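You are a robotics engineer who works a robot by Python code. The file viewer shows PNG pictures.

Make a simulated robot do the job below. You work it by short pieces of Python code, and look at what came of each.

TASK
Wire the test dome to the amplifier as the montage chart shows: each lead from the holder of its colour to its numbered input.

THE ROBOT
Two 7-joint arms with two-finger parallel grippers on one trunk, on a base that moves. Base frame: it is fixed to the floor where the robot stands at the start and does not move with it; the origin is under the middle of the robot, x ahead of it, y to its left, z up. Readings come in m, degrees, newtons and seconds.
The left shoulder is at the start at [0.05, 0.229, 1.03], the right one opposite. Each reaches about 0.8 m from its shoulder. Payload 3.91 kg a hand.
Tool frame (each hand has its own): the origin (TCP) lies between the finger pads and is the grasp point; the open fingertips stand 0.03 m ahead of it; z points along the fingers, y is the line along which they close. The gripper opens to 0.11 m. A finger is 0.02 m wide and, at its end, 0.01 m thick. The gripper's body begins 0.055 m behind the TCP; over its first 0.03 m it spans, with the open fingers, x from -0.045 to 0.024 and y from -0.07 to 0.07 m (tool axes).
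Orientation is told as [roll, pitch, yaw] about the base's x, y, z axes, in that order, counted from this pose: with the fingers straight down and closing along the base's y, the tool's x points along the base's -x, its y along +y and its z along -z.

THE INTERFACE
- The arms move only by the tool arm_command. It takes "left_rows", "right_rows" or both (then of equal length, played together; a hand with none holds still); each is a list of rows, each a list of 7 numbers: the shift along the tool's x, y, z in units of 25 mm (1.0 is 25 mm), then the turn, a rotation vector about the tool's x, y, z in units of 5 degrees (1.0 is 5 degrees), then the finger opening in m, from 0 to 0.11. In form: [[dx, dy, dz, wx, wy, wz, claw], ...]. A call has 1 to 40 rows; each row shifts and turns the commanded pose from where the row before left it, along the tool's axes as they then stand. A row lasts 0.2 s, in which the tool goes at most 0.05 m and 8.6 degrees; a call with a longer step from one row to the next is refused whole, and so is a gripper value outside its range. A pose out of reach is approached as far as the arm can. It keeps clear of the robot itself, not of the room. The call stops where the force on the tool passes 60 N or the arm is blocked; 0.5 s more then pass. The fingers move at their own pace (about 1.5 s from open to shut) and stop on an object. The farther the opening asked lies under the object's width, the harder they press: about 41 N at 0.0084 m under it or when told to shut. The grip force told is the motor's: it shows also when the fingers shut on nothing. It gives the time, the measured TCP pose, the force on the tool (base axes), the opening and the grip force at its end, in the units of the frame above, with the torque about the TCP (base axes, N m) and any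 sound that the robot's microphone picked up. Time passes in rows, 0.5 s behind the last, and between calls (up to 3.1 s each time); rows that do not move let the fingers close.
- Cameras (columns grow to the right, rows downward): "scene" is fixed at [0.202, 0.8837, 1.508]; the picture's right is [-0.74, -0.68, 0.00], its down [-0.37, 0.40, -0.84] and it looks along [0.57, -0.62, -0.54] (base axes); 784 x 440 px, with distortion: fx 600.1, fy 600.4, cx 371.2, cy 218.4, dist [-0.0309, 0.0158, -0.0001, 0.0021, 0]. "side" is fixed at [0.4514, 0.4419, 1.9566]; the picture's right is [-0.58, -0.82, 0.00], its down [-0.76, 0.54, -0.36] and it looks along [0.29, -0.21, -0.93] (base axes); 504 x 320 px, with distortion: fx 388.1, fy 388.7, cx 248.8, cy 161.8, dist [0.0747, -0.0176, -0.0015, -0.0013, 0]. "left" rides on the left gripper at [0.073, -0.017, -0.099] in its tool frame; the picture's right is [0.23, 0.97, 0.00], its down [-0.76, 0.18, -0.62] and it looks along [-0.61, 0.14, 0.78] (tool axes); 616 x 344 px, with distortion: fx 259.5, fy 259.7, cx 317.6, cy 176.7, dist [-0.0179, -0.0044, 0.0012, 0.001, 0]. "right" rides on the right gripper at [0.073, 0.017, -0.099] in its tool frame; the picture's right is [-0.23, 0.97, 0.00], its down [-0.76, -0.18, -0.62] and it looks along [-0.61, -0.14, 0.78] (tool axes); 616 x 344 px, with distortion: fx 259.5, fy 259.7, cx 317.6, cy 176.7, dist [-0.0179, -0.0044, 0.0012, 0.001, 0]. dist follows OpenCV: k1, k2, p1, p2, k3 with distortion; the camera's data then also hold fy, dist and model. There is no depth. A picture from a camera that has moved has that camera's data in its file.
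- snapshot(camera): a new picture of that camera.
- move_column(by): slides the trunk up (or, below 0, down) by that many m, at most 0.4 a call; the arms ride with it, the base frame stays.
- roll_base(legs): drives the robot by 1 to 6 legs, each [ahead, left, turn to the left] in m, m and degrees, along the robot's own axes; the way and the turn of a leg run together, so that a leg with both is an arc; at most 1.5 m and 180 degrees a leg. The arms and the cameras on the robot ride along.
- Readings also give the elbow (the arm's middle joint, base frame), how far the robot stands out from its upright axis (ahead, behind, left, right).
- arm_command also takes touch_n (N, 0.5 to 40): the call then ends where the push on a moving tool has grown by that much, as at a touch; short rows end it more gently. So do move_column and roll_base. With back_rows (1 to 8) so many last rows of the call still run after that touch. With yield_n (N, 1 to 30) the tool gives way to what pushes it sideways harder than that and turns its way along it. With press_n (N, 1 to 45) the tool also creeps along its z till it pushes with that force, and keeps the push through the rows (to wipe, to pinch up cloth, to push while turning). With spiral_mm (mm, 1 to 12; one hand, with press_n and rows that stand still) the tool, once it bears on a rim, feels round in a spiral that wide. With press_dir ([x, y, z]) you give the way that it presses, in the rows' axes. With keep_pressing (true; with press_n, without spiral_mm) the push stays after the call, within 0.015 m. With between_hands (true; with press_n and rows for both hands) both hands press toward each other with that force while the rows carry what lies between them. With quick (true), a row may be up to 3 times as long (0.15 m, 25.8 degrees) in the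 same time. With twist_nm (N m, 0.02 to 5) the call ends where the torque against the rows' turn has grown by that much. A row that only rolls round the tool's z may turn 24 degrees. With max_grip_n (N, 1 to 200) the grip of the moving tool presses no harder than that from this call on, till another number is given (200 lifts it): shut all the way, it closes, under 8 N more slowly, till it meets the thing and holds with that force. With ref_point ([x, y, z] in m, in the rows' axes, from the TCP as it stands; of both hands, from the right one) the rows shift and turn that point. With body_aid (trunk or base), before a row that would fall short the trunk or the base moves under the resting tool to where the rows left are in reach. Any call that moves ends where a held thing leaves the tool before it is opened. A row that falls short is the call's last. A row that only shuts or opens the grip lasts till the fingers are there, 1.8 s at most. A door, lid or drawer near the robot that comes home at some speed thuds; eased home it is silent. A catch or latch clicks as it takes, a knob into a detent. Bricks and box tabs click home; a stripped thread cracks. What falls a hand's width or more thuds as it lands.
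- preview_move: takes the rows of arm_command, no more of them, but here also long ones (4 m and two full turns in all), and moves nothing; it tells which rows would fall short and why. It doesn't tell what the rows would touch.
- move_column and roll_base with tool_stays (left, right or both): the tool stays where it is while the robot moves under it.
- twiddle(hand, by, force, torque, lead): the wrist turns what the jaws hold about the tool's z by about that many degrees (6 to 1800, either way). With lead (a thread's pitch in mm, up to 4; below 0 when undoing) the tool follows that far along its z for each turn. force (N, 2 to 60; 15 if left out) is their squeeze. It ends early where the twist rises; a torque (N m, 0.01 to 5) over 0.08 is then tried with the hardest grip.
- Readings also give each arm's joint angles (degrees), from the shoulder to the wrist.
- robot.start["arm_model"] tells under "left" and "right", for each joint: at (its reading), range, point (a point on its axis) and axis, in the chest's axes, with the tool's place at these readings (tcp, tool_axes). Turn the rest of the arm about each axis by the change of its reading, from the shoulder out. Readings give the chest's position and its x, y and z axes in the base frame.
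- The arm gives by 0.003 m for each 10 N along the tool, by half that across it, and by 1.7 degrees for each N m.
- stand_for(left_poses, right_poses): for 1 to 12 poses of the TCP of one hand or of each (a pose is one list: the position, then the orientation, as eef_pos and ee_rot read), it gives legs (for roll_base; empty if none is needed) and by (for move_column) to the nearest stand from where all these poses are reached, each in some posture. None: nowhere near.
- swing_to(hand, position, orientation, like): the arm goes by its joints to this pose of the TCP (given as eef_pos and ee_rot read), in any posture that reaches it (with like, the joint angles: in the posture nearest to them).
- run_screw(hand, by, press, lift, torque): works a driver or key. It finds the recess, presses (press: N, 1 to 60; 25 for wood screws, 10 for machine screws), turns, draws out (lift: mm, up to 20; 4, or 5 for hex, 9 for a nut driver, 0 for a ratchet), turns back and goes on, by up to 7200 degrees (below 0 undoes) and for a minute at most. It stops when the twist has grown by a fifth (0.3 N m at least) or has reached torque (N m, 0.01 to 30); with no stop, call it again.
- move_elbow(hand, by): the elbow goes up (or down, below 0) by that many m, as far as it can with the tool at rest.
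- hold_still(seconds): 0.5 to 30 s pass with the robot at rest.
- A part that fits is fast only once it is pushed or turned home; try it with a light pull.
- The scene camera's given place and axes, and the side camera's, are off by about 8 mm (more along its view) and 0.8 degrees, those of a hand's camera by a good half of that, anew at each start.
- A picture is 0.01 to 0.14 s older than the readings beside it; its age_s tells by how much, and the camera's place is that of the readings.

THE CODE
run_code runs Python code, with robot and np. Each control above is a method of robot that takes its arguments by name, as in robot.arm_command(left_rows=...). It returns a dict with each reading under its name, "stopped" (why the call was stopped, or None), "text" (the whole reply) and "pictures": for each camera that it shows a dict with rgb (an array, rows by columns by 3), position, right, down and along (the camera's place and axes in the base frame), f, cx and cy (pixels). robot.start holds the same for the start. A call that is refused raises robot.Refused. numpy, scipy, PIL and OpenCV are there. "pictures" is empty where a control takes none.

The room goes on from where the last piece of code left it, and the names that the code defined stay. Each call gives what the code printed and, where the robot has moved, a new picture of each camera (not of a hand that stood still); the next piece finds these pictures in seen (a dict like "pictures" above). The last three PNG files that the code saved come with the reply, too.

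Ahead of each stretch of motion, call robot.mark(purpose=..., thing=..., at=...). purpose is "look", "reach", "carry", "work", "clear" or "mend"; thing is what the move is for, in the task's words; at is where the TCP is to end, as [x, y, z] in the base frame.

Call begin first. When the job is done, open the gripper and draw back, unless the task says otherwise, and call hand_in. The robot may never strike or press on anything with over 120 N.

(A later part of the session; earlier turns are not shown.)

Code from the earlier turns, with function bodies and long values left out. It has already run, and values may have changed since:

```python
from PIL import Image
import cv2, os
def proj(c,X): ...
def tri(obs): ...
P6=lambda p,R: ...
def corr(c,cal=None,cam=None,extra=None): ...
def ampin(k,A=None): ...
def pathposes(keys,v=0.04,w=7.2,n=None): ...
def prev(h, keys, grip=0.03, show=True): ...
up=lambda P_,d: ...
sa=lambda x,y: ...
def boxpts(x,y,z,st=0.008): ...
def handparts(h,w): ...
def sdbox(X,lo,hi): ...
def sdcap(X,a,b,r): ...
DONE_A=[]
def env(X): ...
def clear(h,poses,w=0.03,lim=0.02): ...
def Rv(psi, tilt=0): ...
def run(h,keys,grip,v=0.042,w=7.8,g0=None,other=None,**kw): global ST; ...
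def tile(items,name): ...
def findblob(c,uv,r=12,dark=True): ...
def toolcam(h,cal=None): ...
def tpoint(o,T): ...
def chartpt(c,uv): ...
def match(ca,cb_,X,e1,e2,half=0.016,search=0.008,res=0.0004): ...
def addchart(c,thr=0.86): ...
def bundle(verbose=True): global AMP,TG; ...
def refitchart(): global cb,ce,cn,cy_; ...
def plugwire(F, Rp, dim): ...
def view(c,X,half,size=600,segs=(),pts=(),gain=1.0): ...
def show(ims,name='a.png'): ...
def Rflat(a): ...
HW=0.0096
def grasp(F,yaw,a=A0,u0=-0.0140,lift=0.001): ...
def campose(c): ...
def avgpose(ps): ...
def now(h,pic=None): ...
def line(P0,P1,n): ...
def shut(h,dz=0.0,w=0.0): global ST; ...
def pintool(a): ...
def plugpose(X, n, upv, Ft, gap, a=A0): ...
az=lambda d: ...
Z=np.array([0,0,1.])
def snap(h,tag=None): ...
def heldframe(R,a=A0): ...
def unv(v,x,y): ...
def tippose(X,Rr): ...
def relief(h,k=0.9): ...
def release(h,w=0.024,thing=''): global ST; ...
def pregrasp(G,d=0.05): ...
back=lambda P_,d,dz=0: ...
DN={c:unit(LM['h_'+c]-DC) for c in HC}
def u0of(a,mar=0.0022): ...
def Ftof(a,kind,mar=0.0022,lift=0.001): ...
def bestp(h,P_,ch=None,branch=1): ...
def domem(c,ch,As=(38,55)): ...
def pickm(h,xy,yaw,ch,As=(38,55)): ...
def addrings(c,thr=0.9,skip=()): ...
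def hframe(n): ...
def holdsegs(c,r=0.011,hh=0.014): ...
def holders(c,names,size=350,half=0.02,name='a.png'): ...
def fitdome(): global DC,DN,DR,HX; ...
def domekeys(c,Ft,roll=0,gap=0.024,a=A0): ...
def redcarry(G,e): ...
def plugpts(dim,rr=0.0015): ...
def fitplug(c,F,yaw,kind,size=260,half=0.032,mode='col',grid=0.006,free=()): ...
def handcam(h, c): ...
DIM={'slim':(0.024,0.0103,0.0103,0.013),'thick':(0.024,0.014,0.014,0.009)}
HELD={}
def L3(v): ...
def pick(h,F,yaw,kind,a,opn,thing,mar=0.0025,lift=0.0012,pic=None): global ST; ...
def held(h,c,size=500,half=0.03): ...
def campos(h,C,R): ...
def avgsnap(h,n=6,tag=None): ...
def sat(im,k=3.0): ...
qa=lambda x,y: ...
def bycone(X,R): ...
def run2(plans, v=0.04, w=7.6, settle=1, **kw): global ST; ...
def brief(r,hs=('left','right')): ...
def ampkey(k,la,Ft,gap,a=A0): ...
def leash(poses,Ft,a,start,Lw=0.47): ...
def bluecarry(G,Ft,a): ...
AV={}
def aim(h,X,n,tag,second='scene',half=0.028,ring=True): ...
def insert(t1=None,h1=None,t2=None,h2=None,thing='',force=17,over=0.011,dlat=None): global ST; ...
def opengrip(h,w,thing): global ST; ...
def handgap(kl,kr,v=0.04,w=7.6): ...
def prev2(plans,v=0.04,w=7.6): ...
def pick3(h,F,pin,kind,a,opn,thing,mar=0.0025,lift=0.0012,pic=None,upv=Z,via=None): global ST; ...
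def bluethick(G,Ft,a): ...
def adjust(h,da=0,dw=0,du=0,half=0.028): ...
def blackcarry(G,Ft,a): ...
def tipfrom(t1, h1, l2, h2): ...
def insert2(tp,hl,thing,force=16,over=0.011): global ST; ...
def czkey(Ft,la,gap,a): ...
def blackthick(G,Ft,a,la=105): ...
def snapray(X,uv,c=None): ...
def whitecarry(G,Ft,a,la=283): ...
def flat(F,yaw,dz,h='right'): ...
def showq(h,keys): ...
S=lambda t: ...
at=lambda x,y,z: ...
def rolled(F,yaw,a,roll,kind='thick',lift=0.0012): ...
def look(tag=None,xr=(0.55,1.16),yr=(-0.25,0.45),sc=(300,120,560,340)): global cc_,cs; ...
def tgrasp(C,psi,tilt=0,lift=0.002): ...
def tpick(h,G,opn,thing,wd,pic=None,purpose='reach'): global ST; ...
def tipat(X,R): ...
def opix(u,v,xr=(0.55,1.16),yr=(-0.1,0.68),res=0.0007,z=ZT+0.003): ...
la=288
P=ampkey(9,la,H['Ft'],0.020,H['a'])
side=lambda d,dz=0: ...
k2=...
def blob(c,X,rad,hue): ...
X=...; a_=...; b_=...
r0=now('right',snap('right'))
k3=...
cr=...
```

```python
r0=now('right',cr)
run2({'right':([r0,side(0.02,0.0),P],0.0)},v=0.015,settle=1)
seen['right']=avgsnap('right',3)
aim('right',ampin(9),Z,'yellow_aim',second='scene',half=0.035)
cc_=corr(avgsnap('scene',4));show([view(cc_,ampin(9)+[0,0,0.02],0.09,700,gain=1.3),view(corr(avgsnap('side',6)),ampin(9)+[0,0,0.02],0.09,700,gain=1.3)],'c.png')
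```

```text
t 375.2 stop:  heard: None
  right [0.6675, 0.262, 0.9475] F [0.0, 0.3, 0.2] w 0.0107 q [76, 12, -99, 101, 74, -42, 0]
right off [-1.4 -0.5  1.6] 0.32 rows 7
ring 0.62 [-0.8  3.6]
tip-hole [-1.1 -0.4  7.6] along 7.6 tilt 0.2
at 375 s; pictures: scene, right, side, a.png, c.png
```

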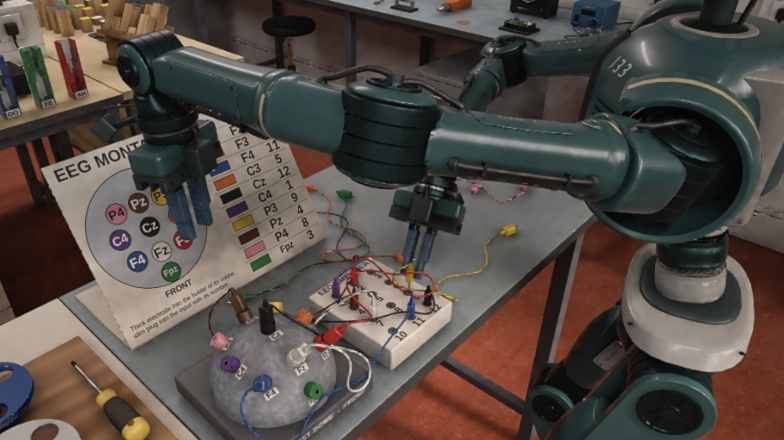

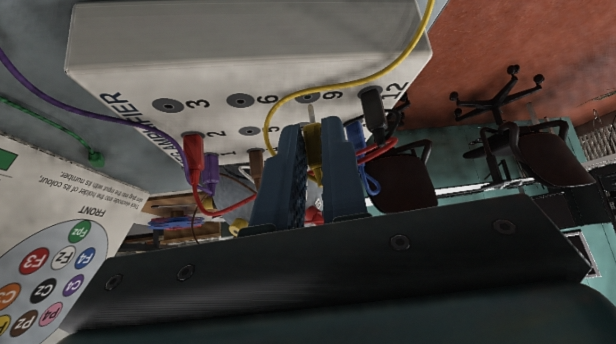

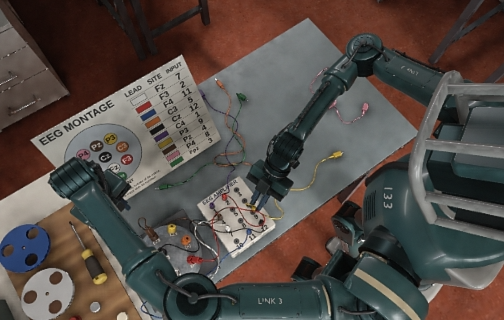

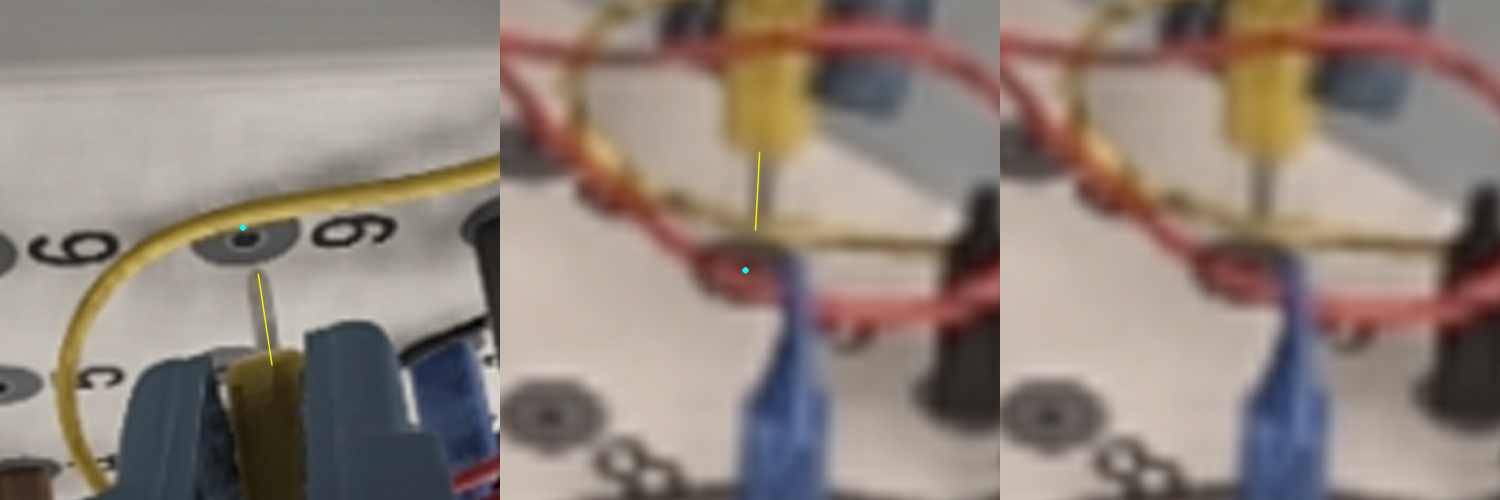

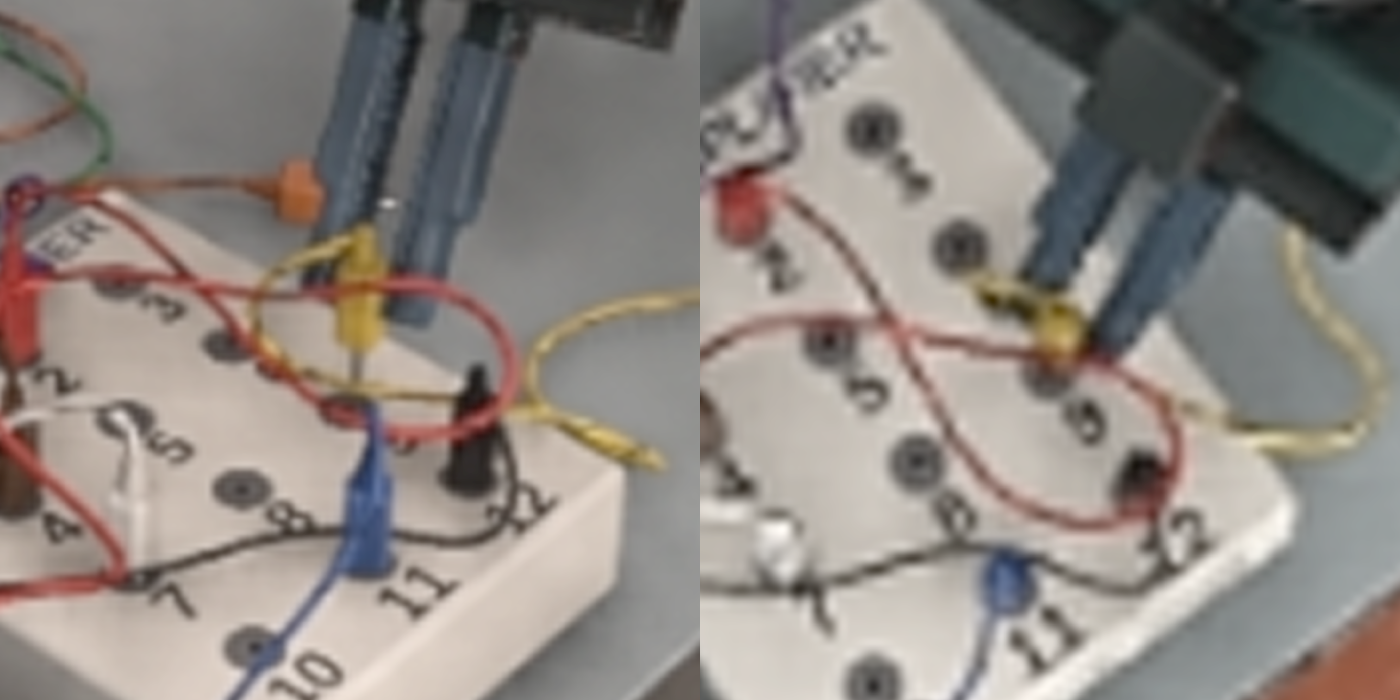

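```python
tp,hl=tipfrom((258,273),(243,238),(262,165,260,212),(246,269))
poly=np.array([(78,70),(80,130),(130,185),(200,215),(270,230),(350,240),(450,245)],float)
pp2=np.concatenate([np.linspace(a,b,30) for a,b in zip(poly[:-1],poly[1:])])
for uv in [(70,400),(85,320),(130,258),(190,228),(245,210),(310,197),(400,185),(490,167)]:
    res=[tri([(AV['ch'],unv(AV['v1'],*uv)),(AV['c2'],unv(AV['v2'],*q))]) for q in pp2];i=int(np.argmin([np.abs(r[1]).max() for r in res]))
    d=(res[i][0]-hl)*1e3;print(uv,pp2[i].round(),'lean,side,z',round(d@az(la),1),round(d@az(la+90),1),round(d[2],1),round(np.abs(res[i][1]).max()*1e3,1))
p,R=AV['pose'];d=(p+R@np.array([HW,0,0.03])-tp)*1e3;print('corner: lean',round(d@az(la),1),'above face',round(d[2]-14,1))
```

```text
tip vs model u,v,w [ 0.1  0.  -0.1] own shift [-0.  -0.8 -1.3]
(70, 400) [79. 89.] lean,side,z 3.2 26.7 20.2 0.0
(85, 320) [102. 155.] lean,side,z 3.9 23.1 9.2 0.1
(130, 258) [159. 197.] lean,side,z 6.0 15.1 2.6 0.0
(190, 228) [222. 220.] lean,side,z 7.1 5.9 1.0 0.0
(245, 210) [276. 231.] lean,side,z 8.1 -2.0 0.9 0.1
(310, 197) [339. 239.] lean,side,z 9.1 -11.0 1.9 0.0
(400, 185) [422. 244.] lean,side,z 10.5 -22.8 4.1 0.0
(490, 167) [450. 245.] lean,side,z 10.4 -30.7 5.4 3.7
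corner: lean 12.2 above face 1.8
at 375 s; pictures: none, as the robot has not moved
```

```python
print(insert2(tp,hl,'yellow lead, slim plug into input 9'))
```

```text
shift [1.2 1.  0. ] gap 6.2
t 379.2 stop: stopped in row 17 (right hand): the force on the tool changed by as much as was asked; the heard: snap
  right [0.6688, 0.2629, 0.9261] F [-0.8, 0.9, 3.2] w 0.0107 q [73, 11, -100, 98, 73, -40, -2]
depth 14.9 side [-0.2  1.4  0. ]
snap
at 379 s; pictures: scene, right, side, a.png
```

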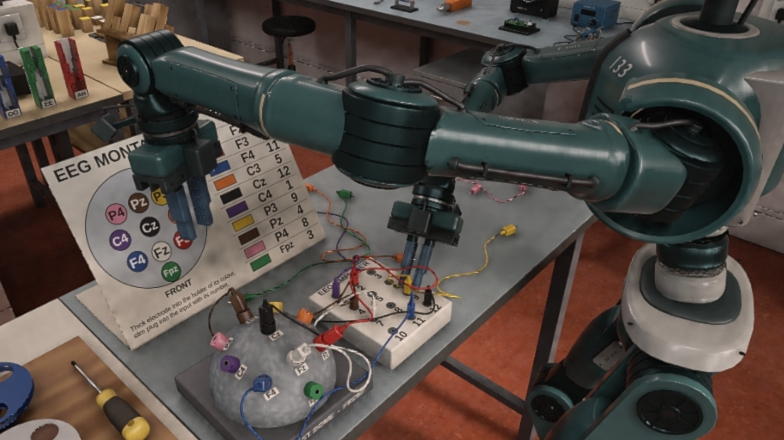

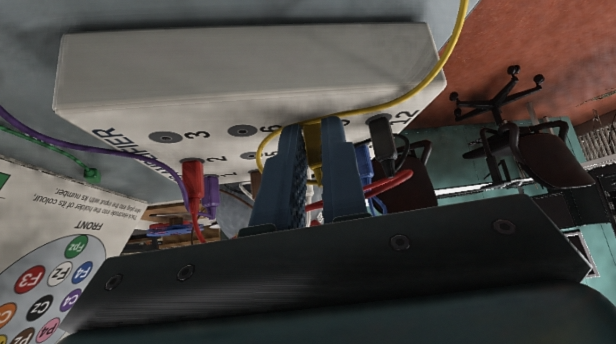

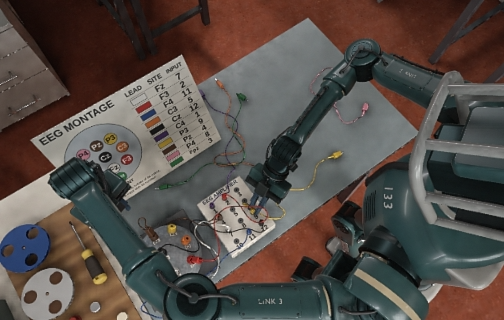

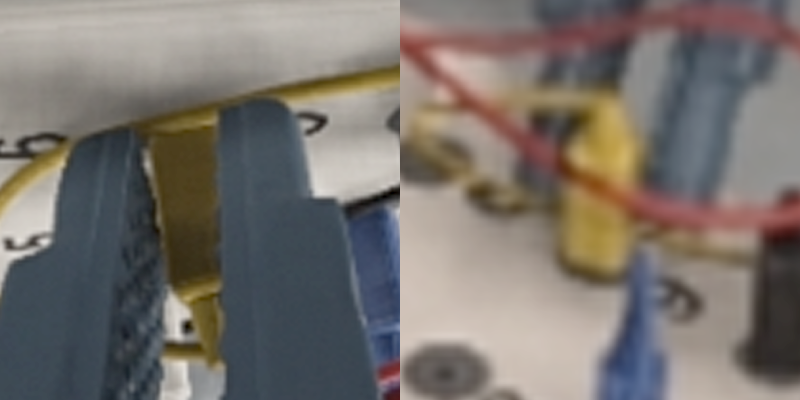

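```python
DONE_A.append(9)
cl=avgsnap('left',6);Fg,yg,v=fitplug(handcam('left',cl),(0.89,0.462),65,'slim',grid=0.006);F2,y2,v2=fitplug(corr(avgsnap('side',6)),Fg,yg,'slim',grid=0.004);show([v,v2])
for a in (38,42,46):
    g=grasp(Fg,yg,a,u0of(a,0.0025),0.0012)
    for h,br in (('left',1),('right',-1),('right',1)):
        m,q=bestp(h,g,None,br);print('pick',a,h,br,round(m),None if q is None else q.round(),clear(h,[g],0.02,0.025))
    Ft=Ftof(a,'slim')
    for h,br,las in (('left',1,(320,340,0,20)),('right',-1,(275,295,315))):
        for la in las:
            P=ampkey(3,la,Ft,0.0,a);m,q=bestp(h,P,None,br);print('    ',h,la,round(m),None if q is None else q.round(),clear(h,[P],0.02,0.015))
```

```text
fit [0.8906 0.4607 0.8551] yaw 66.7 moved [ 0.6 -1.3  0. ] 
fit [0.8916 0.4614 0.8551] yaw 65.0 moved [0.9 0.7 0. ] 
pick 38 left 1 23 [  79.   19. -118.   69. -141.   79.  124.] tip-table 1@0 fing-table 15@0 tip-chart 16@0 body-amp 22@0 body-table 25@0
pick 38 right -1 -1 None tip-table 1@0 fing-table 15@0 tip-chart 16@0 body-amp 22@0 body-table 25@0
pick 38 right 1 -1 None tip-table 1@0 fing-table 15@0 tip-chart 16@0 body-amp 22@0 body-table 25@0
     left 320 18 [  91.    5. -124.   69.  -73.   97.    3.] tip-amp 2@0
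     left 340 18 [  91.    6. -126.   61.  -62.   97.   11.] tip-amp 2@0 tip-aplug 14@0
     left 0 18 [  92.    9. -129.   58.  -50.   94.   22.] tip-amp 2@0 fing-aplug 14@0 tip-aplug 14@0
     left 20 22 [  87.   18. -118.   60.  -52.   93.   38.] tip-amp 2@0 fing-aplug 7@0 tip-aplug 12@0
     right 275 37 [ 68.  14. -91.  92.  68. -46.   0.] tip-amp 2@0
     right 295 34 [ 69.  11. -90.  80.  93. -51. -38.] tip-amp 2@0
     right 315 27 [ 70.   4. -88.  65. 107. -64. -68.] tip-amp 2@0
pick 42 left 1 28 [  80.   20. -119.   69. -136.   76.  122.] tip-table 1@0 tip-chart 16@0 fing-table 17@0
pick 42 right -1 -1 None tip-table 1@0 tip-chart 16@0 fing-table 17@0
pick 42 right 1 -1 None tip-table 1@0 tip-chart 16@0 fing-table 17@0
     left 320 17 [  92.    1. -130.   64.  -68.   98.   -0.] tip-amp 2@0
     left 340 15 [  91.    2. -132.   56.  -56.   99.    8.] tip-amp 2@0 tip-aplug 14@0
     left 0 16 [  89.    7. -128.   52.  -50.   99.   19.] tip-amp 2@0 tip-aplug 14@0 fing-aplug 15@0
     left 20 20 [  88.   14. -125.   54.  -44.   95.   33.] tip-amp 2@0 fing-aplug 7@0 tip-aplug 12@0
     right 275 39 [ 67.  16. -92.  93.  67. -41.   0.] tip-amp 2@0
     right 295 36 [ 69.  13. -90.  81.  97. -47. -42.] tip-amp 2@0
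     right 315 28 [ 69.   5. -88.  63. 112. -63. -72.] tip-amp 2@0
pick 46 left 1 28 [  82.   21. -119.   69. -131.   73.  120.] tip-table 1@0 tip-chart 17@0 fing-table 19@0
pick 46 right -1 -1 None tip-table 1@0 tip-chart 17@0 fing-table 19@0
pick 46 right 1 -1 None tip-table 1@0 tip-chart 17@0 fing-table 19@0
     left 320 12 [  90.   -1. -129.   60.  -69.  103.   -1.] tip-amp 2@0
     left 340 11 [  88.   -1. -132.   49.  -57.  104.    6.] tip-amp 2@0 tip-aplug 14@0
     left 0 12 [  88.    2. -135.   45.  -43.  103.   15.] tip-amp 2@0 tip-aplug 14@0
     left 20 15 [  88.   10. -132.   47.  -36.   99.   29.] tip-amp 2@0 fing-aplug 8@0 tip-aplug 12@0
     right 275 40 [ 66.  17. -93.  94.  67. -36.  -1.] tip-amp 2@0
     right 295 37 [ 68.  14. -91.  81. 102. -43. -47.] tip-amp 2@0
     right 315 28 [ 69.   5. -89.  62. 117. -62. -77.] tip-amp 2@0
at 379 s; pictures: a.png
```

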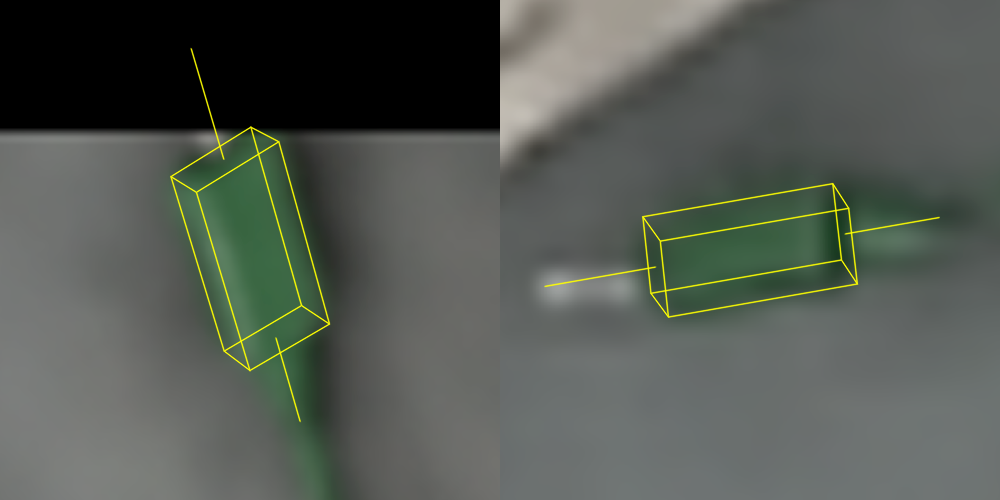

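```python
opengrip('right',0.019,'yellow lead, slim plug')
l0=now('left',snap('left'));r0=now('right',snap('right'))
WR=(np.array([0.95,-0.10,1.02]),Rv(350,30))
kr=[r0,back(r0,0.05,0.015),(np.array([0.76,0.09,1.03]),Rv(305,-15)),WR]
Fg=(Fg+F2)/2;yg=66;G=grasp(Fg,yg,40,u0of(40,0.0025),0.0012);PG=pregrasp(G,0.05)
kl=[l0,(np.array([0.835,0.48,1.04]),Rv(48,25)),PG]
print(clear('left',pathposes(kl),0.022,0.025),'|',clear('right',pathposes(kr),0.019,0.02),'gap',handgap(kl,kr))
if prev2({'left':kl,'right':kr}):
    robot.mark(purpose='reach',thing='green lead, slim plug',at=L3(PG[0]))
    run2({'left':(kl,0.021),'right':(kr,0.019)})
    cl=avgsnap('left',4);ch=handcam('left',cl)
    Fg,yg,vw=fitplug(ch,Fg,yg,'slim',grid=0.003);show([vw,view(ch,Fg,0.06,500,gain=1.2)])
```

```text
t 379.9 stop:  heard: None
  right [0.6692, 0.2619, 0.9276] F [-0.3, -0.3, 1.0] w 0.019 q [73, 11, -100, 98, 73, -41, -2]
 | tip-aplug 2@0 gap 0.2517883737066074
every row is in reach
t 383.7 stop:  heard: None
  left [0.8709, 0.4155, 0.9279] F [-0.8, -0.3, -0.9] w 0.0205 q [90, 19, -126, 79, -129, 78, 127]
  right [0.9504, -0.1008, 1.0177] F [-0.9, 0.1, 0.2] w 0.019 q [99, 52, -111, 107, 60, -71, -92]
left off [-0.2 -0.6  0.1] 0.24 rows 18
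right off [ 0.4 -0.8 -2.3] 0.22 rows 18
fit [0.8911 0.4621 0.8551] yaw 67.3 moved [-0.  1.  0.]
at 384 s; pictures: scene, right, left, side, a.png
```

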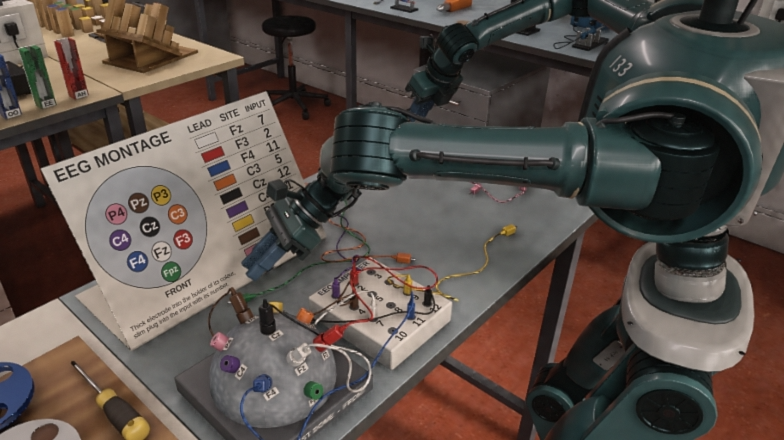

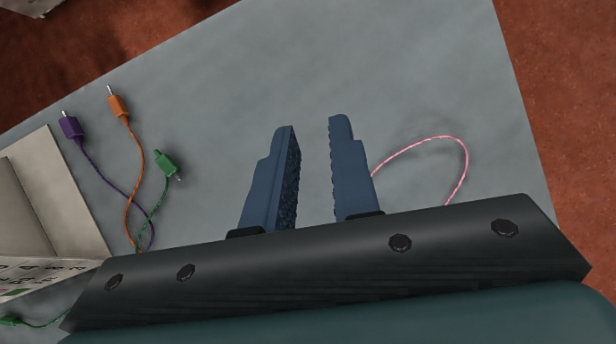

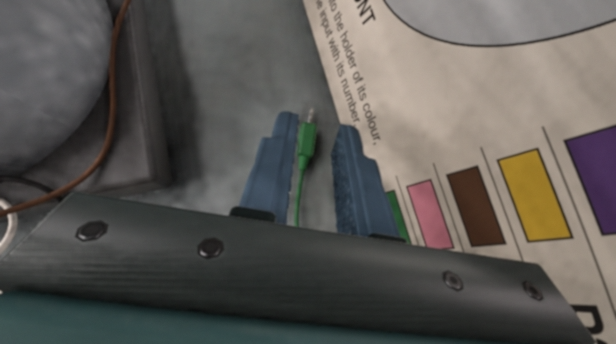

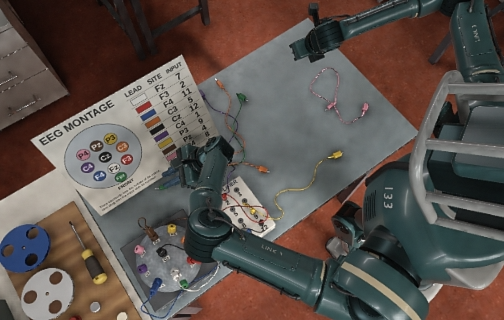

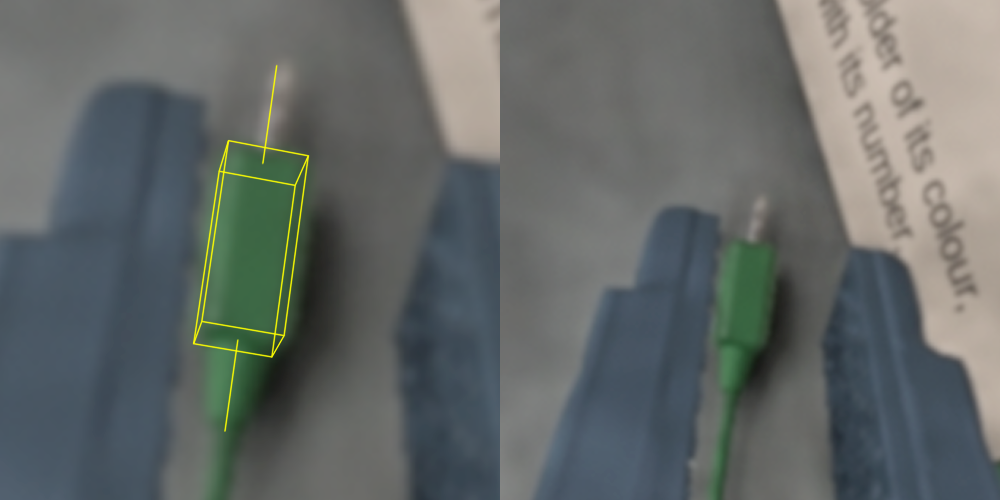

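```python
ok=pick('left',Fg,yg,'slim',40,0.020,'green lead, slim plug',pic=cl);print(ok)
H=HELD['left'];l0=H['G']
k1=[l0,(l0[0]+[-0.012,-0.008,0.06],l0[1]),(np.array([0.815,0.38,1.03]),Rv(50,42)),(np.array([0.805,0.30,1.15]),Rv(25,40))]
k2=[k1[-1],(np.array([0.86,0.19,1.31]),Rv(0,45)),(np.array([0.88,0.17,1.45]),Rv(0,52))]
showq('left',k1[2:]+k2[1:]);print(clear('left',pathposes(k1),0.011,0.02))
if ok and prev('left',k1+k2[1:],0.0):
    robot.mark(purpose='carry',thing='green lead, off the orange lead',at=[0.84,0.42,1.47])
    run2({'left':(k1,0.0)},v=0.025,settle=0)
    look(yr=(-0.3,0.55),sc=(260,110,560,350))
    cr=avgsnap('right',3);Image.fromarray(cv2.resize(cr['rgb'][40:,:250],None,fx=3,fy=3,interpolation=cv2.INTER_CUBIC)).save('r.png')
```

```text
clear: tip-table 1@6
t 385.9 stop:  heard: None
  left [0.8795, 0.4309, 0.8771] F [0.3, -0.5, 0.5] w 0.0108 q [83, 16, -127, 68, -131, 74, 127]
Ft [ 4.8 -1.3 39.6] planned [ 3.   0.  38.8] a 39.9
True
[0.815 0.38  1.03 ] 30 [ 101.   37. -114.  109. -128.   85.  113.]
[0.805 0.3   1.15 ] 26 [ 110.   39.  -99.  118. -115.   84.   90.]
[0.86 0.19 1.31] 43 [126.  23. -94.  96. -95.  72.  61.]
[0.88 0.17 1.45] 36 [133.  13. -87.  72. -91.  78.  48.]
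tip-table 17@0
rows 19 | own: margin 26 step 10 end [130.  13. -82.  72. -95.  81.  48.] | every row is in reach
t 389.4 stop:  heard: None
  left [0.8021, 0.3015, 1.1506] F [0.0, -0.3, -0.6] w 0.0106 q [122, 36, -113, 118, -109, 74, 94]
left off [-2.9  1.5  0.6] 0.22 rows 15
at 389 s; pictures: scene, left, side, o.png, s.png, r.png
```

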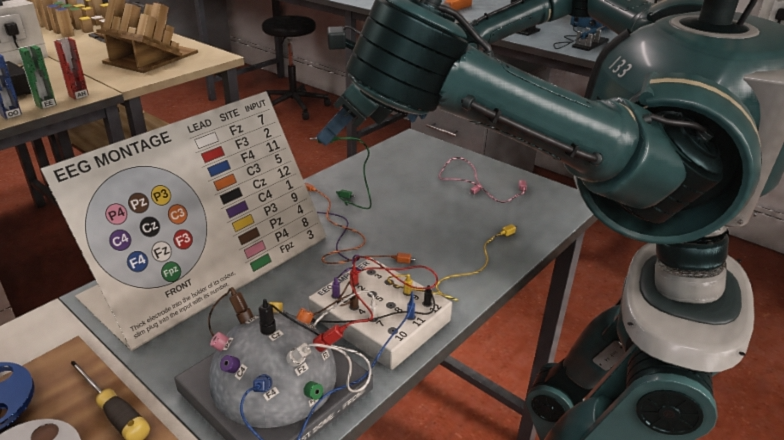

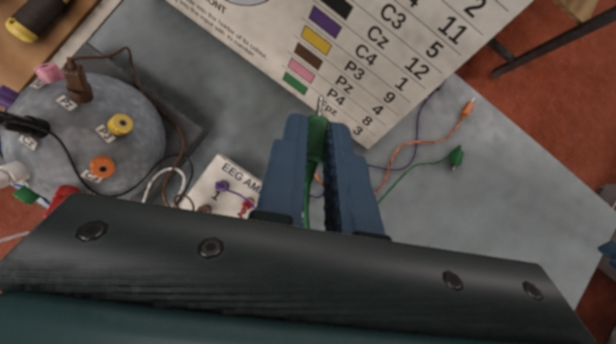

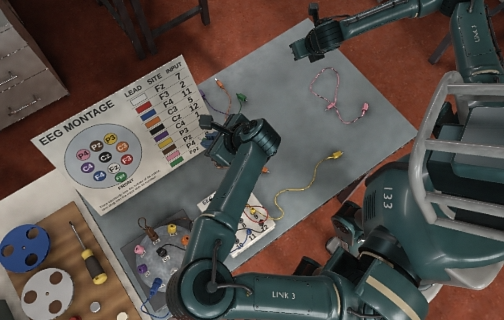

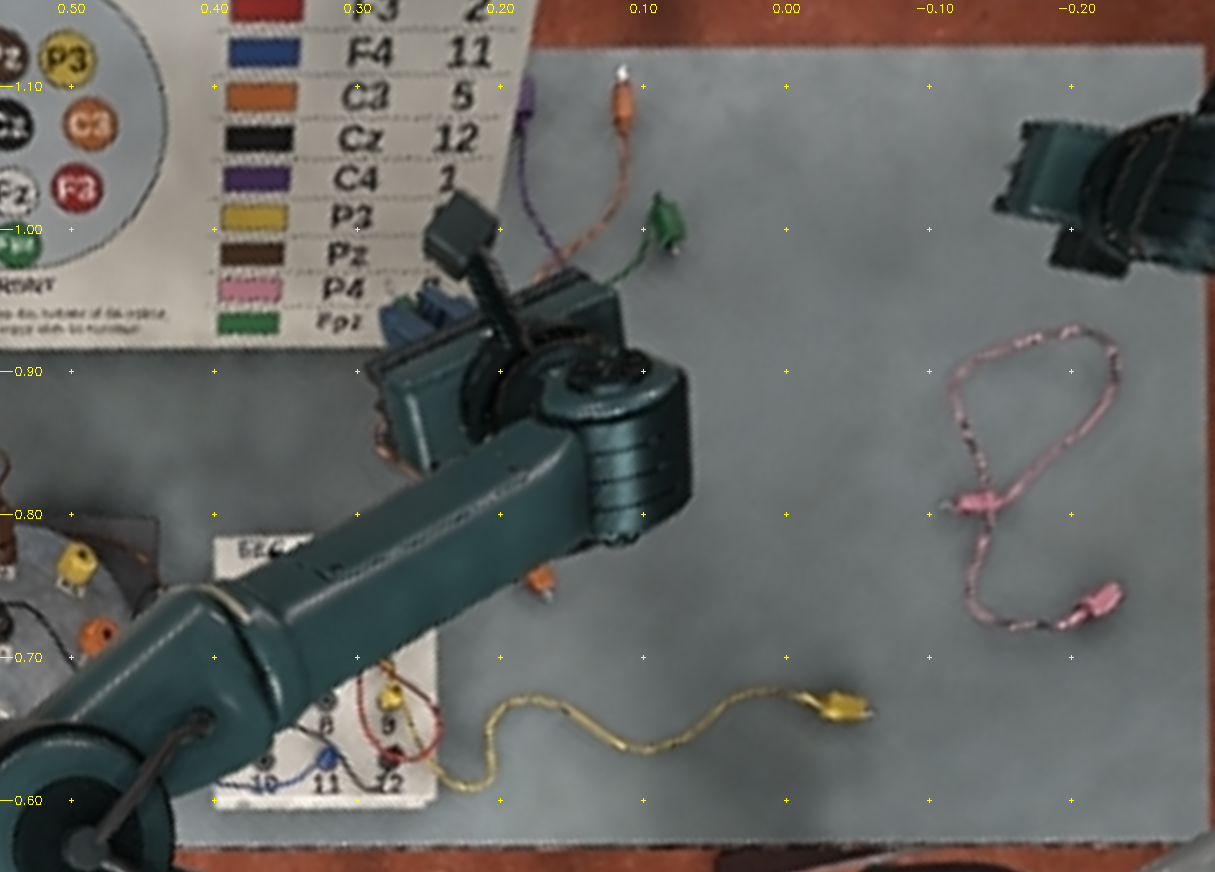

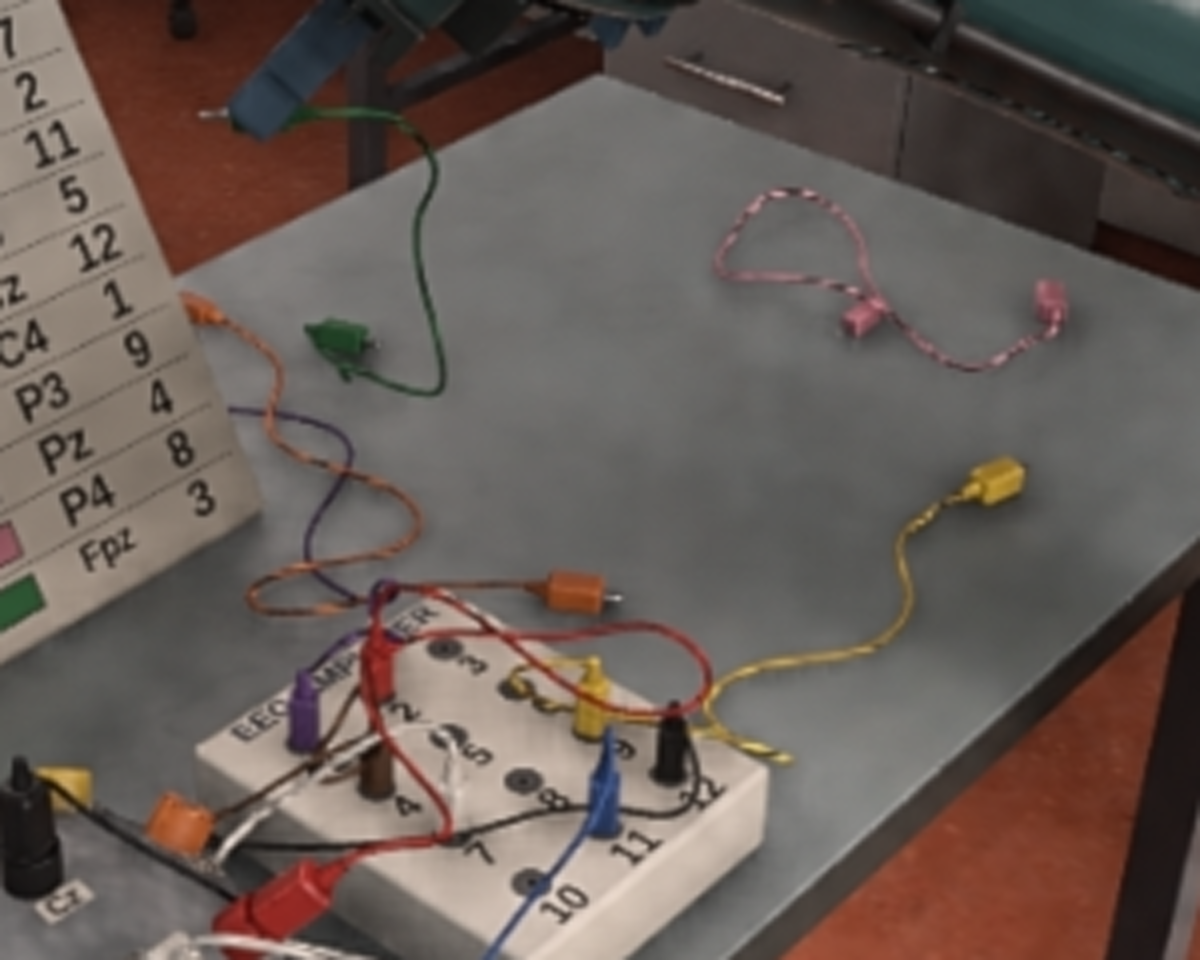

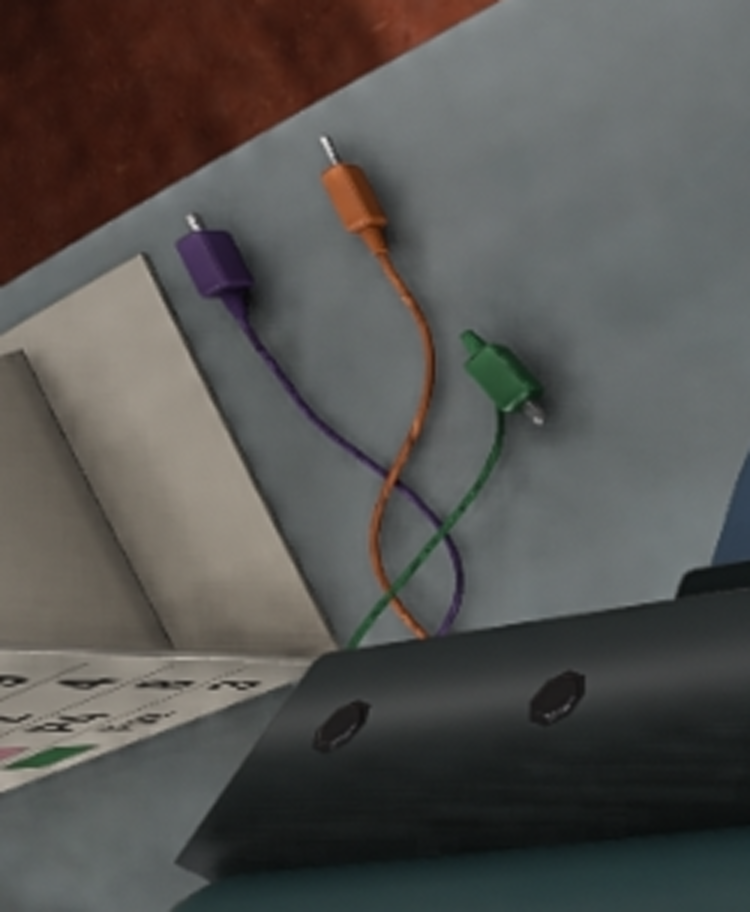

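```python
import inspect
names=['ampin','Rv','Rpin','up','back','grasp','pregrasp','rolled','tgrasp','tipat','flat','Ftof','ampkey','domekeys','leash','now','snap','cur','pathposes','line','torows','prev','prev2','showq','clear','handgap','bestp','run2','brief','opengrip','pick','pick3','tpick','look','avgsnap','corr','handcam','fitplug','view','show','ortho','tri','unv','blob','aim','tipfrom','insert2','insert','u0of']
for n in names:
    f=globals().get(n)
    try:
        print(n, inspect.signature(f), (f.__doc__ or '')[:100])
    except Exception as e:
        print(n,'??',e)
print(HELD)
print(DIM)
print({k:np.round(v,4) for k,v in HX.items()})
print({k:np.round(v,3) for k,v in DN.items()})
print({k:np.round(ampin(k),4) for k in range(1,13)})
look()
```

```text
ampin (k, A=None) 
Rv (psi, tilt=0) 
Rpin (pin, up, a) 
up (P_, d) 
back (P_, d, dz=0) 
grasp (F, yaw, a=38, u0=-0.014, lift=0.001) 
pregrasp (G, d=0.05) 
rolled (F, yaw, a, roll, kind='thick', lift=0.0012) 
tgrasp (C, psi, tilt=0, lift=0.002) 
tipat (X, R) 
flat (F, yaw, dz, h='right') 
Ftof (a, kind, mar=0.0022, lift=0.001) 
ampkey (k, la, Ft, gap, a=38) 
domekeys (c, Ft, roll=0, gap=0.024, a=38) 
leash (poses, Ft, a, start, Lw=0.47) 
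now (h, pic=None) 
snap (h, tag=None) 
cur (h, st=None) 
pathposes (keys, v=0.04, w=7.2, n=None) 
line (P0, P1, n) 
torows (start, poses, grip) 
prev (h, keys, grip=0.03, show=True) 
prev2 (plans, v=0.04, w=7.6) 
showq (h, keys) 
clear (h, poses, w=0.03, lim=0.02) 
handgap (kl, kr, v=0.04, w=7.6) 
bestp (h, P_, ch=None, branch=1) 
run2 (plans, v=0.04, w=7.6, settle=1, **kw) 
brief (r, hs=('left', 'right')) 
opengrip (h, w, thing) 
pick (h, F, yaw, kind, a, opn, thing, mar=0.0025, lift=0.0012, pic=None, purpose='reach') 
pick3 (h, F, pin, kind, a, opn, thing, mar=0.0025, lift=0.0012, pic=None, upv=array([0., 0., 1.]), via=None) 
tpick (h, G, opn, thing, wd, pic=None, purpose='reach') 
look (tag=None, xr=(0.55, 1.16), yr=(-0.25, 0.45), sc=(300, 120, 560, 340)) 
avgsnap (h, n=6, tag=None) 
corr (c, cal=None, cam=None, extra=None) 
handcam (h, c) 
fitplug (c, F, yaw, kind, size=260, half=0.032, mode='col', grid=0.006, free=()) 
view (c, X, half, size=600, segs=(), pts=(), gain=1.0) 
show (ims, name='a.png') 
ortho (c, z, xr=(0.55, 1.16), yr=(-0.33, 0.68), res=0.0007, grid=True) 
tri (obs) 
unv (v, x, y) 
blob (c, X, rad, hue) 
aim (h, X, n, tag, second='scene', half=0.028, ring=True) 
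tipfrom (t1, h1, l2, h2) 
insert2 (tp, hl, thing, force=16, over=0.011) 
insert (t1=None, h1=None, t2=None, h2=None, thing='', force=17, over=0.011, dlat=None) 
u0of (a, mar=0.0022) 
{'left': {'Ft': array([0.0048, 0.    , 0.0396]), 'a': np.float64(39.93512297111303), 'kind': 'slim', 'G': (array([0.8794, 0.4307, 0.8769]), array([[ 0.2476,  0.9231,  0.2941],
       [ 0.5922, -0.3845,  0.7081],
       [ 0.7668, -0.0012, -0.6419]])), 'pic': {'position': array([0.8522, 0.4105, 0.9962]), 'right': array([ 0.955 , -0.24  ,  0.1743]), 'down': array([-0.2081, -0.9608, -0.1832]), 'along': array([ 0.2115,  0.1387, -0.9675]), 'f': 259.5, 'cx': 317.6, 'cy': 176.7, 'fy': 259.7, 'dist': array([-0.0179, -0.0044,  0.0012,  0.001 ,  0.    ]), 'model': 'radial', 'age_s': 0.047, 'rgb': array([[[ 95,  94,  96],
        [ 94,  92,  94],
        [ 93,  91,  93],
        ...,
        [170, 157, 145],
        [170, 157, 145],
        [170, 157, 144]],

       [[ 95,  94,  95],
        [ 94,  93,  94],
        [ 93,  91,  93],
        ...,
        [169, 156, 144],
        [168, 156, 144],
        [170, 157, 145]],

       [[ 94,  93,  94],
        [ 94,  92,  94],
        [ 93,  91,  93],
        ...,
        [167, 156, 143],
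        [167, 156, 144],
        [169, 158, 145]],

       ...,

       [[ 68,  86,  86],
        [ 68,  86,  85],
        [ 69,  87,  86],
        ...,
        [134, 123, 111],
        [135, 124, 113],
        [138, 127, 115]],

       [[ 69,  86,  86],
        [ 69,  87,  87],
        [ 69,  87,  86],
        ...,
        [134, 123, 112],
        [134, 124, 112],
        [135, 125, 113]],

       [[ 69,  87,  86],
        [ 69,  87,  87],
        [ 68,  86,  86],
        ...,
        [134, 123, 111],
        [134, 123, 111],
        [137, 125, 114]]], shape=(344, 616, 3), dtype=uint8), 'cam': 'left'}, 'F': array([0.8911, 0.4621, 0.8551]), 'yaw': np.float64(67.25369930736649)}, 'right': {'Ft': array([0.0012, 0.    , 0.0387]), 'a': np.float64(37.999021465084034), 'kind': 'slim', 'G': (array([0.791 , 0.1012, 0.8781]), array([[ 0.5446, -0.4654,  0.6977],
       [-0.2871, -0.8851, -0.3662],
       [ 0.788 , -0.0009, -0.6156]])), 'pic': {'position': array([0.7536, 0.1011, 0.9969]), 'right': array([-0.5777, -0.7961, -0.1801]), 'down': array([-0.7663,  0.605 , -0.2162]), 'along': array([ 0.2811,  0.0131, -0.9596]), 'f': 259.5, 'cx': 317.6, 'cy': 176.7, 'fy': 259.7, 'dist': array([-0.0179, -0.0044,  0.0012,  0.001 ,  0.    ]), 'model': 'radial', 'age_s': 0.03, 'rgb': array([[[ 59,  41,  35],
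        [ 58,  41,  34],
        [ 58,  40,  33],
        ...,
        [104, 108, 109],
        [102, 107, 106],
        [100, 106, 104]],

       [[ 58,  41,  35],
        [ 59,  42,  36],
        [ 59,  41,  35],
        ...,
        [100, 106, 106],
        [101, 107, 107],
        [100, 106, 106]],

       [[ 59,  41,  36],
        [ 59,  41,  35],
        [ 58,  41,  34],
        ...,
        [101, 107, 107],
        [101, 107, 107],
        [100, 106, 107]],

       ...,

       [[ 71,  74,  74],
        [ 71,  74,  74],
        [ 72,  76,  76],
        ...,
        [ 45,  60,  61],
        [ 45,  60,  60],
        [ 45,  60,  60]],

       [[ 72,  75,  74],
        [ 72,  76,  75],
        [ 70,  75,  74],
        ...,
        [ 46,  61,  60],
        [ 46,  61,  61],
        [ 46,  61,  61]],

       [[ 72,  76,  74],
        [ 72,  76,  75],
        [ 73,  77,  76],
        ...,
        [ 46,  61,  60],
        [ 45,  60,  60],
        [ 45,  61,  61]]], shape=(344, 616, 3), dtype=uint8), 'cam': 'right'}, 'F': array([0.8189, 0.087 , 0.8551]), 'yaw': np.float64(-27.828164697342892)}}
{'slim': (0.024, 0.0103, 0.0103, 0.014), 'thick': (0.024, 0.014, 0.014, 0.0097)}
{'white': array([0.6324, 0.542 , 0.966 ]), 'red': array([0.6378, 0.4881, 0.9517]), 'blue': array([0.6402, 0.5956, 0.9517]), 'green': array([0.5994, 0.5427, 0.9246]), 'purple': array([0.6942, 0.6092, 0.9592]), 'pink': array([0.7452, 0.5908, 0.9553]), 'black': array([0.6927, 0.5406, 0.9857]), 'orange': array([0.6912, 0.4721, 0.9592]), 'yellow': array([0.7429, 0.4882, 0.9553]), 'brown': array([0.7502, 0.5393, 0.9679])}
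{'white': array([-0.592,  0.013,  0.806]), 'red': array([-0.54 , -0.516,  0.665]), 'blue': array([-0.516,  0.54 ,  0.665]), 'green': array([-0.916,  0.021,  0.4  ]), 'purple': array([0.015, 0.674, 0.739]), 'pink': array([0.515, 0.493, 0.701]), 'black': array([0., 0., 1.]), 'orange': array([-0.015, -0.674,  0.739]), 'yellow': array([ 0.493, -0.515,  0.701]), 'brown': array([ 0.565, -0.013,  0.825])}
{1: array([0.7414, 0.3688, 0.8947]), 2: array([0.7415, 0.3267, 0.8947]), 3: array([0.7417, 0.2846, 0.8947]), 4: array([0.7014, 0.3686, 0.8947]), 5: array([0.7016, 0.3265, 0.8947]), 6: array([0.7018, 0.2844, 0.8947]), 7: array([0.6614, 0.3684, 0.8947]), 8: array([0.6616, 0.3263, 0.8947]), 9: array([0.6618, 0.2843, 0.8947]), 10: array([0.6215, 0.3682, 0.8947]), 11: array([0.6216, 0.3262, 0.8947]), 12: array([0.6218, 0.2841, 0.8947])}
at 389 s; pictures: o.png, s.png
```

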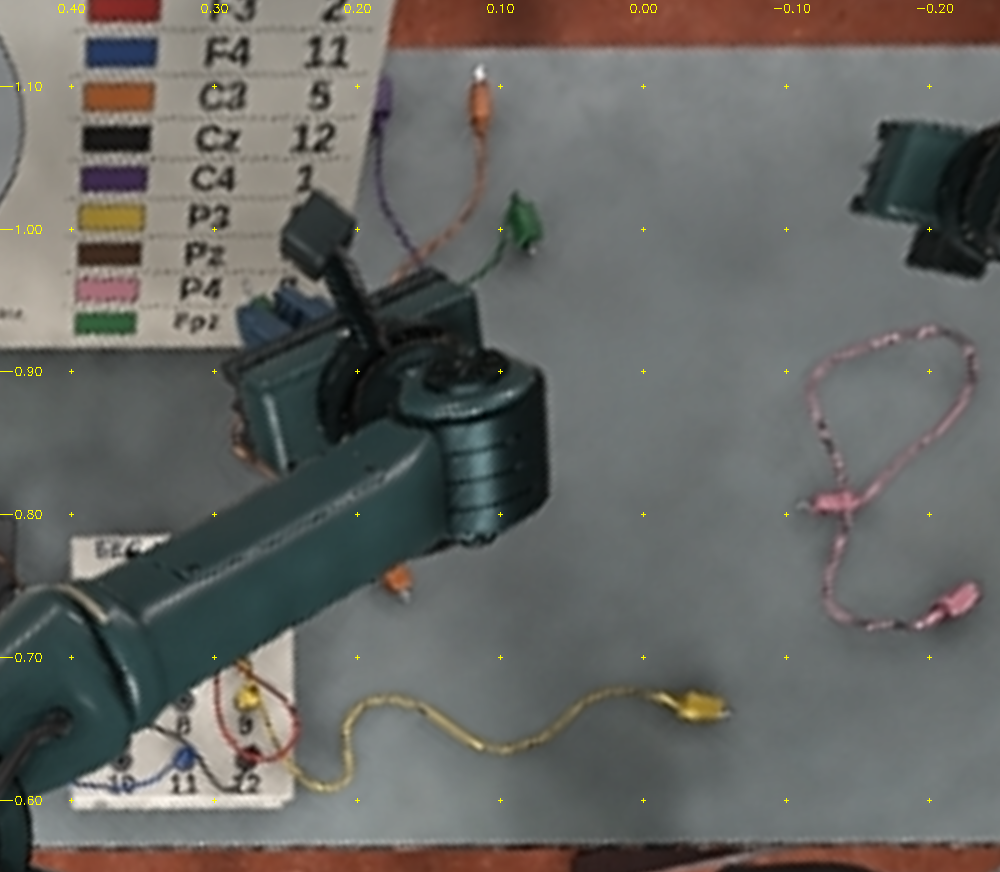

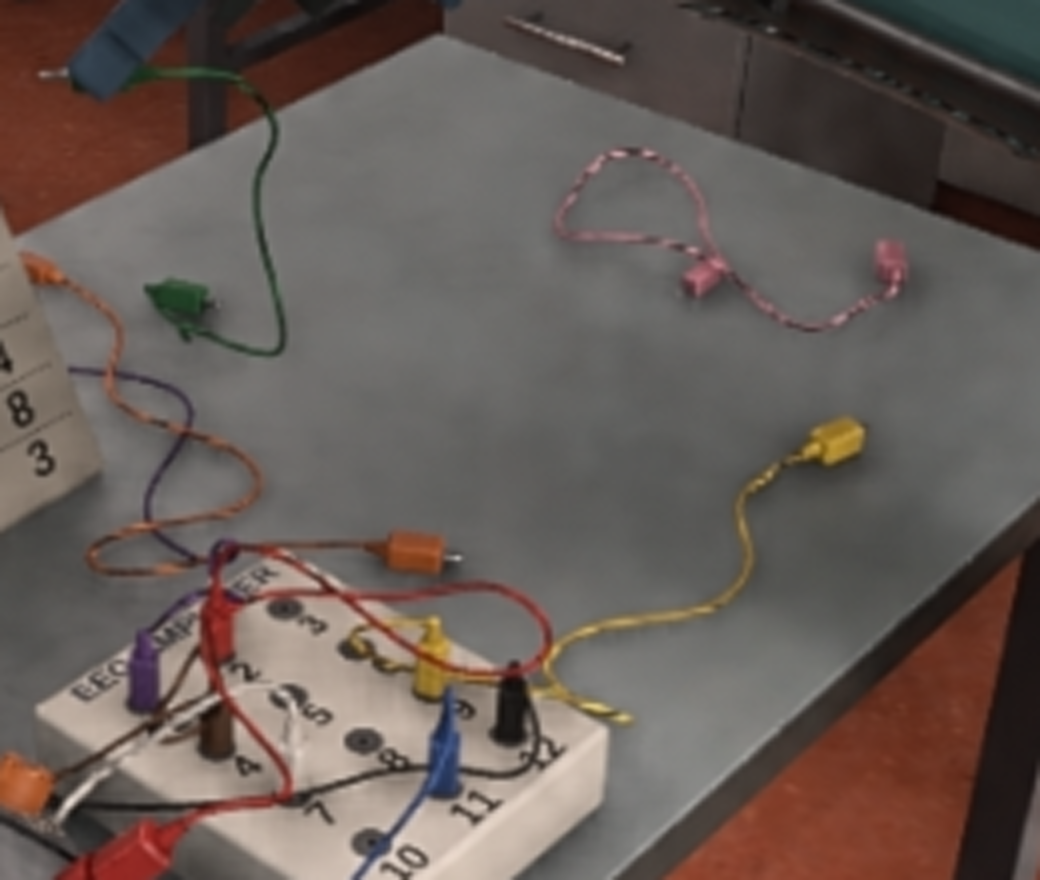

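```python
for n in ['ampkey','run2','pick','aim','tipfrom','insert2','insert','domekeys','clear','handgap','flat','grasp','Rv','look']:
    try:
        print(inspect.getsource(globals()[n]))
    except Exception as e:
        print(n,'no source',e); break
sl=now('left',snap('left')); print(sl)
print(k2)
print(WR)
```

```text
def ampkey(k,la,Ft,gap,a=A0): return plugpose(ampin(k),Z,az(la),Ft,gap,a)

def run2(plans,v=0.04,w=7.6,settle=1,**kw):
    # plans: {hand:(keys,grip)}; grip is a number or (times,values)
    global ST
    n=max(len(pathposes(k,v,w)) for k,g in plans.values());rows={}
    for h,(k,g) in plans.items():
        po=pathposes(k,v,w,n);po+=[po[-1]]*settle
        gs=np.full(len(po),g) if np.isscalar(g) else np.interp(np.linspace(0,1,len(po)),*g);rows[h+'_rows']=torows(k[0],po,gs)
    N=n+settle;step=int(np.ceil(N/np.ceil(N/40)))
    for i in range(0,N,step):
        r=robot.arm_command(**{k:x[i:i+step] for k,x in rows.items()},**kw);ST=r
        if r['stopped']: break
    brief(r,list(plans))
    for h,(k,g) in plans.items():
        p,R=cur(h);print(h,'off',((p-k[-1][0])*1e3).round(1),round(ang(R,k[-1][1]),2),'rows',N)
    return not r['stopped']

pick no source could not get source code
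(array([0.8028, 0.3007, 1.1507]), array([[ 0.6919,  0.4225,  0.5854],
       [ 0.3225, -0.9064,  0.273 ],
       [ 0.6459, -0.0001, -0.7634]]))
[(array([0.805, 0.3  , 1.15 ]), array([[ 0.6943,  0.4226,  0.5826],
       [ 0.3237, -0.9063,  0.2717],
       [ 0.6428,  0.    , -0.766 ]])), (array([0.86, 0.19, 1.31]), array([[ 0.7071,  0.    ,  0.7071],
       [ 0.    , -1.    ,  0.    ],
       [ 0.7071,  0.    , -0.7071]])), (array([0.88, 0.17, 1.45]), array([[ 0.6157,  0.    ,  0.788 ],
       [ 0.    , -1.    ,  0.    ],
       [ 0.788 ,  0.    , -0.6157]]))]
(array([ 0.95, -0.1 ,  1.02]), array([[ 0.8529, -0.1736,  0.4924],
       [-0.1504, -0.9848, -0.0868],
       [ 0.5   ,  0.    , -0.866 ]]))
at 389 s; pictures: none, as the robot has not moved
```

```python
sl=now('left',snap('left'))
k2=[sl]+k2[1:]
prev('left',k2,0.0)
kw=[k2[-1],(np.array([0.86,0.30,1.48]),Rv(5,52)),(np.array([0.85,0.43,1.48]),Rv(10,52))]
showq('left',kw)
prev('left',k2+kw[1:],0.0)
robot.mark(purpose='carry',thing='green lead',at=L3(k2[-1][0]))
run2({'left':(k2,0.0)},v=0.022,settle=1)
look(sc=(280,0,600,340))
```

```text
rows 11 | own: margin 33 step 8 end [134.  13. -88.  71. -90.  77.  47.] | every row is in reach
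[0.88 0.17 1.45] 36 [133.  13. -87.  71. -91.  78.  47.]
[0.86 0.3  1.48] 33 [134.  27. -87.  72. -90.  82.  38.]
[0.85 0.43 1.48] 32 [132.  37. -87.  67. -92.  83.  26.]
rows 18 | own: margin 32 step 8 end [136.  37. -92.  67. -88.  80.  26.] | every row is in reach
t 393.3 stop:  heard: None
  left [0.8811, 0.1726, 1.4497] F [0.6, 0.1, 0.0] w 0.0106 q [135, 13, -90, 72, -87, 75, 47]
left off [ 1.1  2.6 -0.3] 0.14 rows 19
at 396 s; pictures: scene, left, side, o.png, s.png
```

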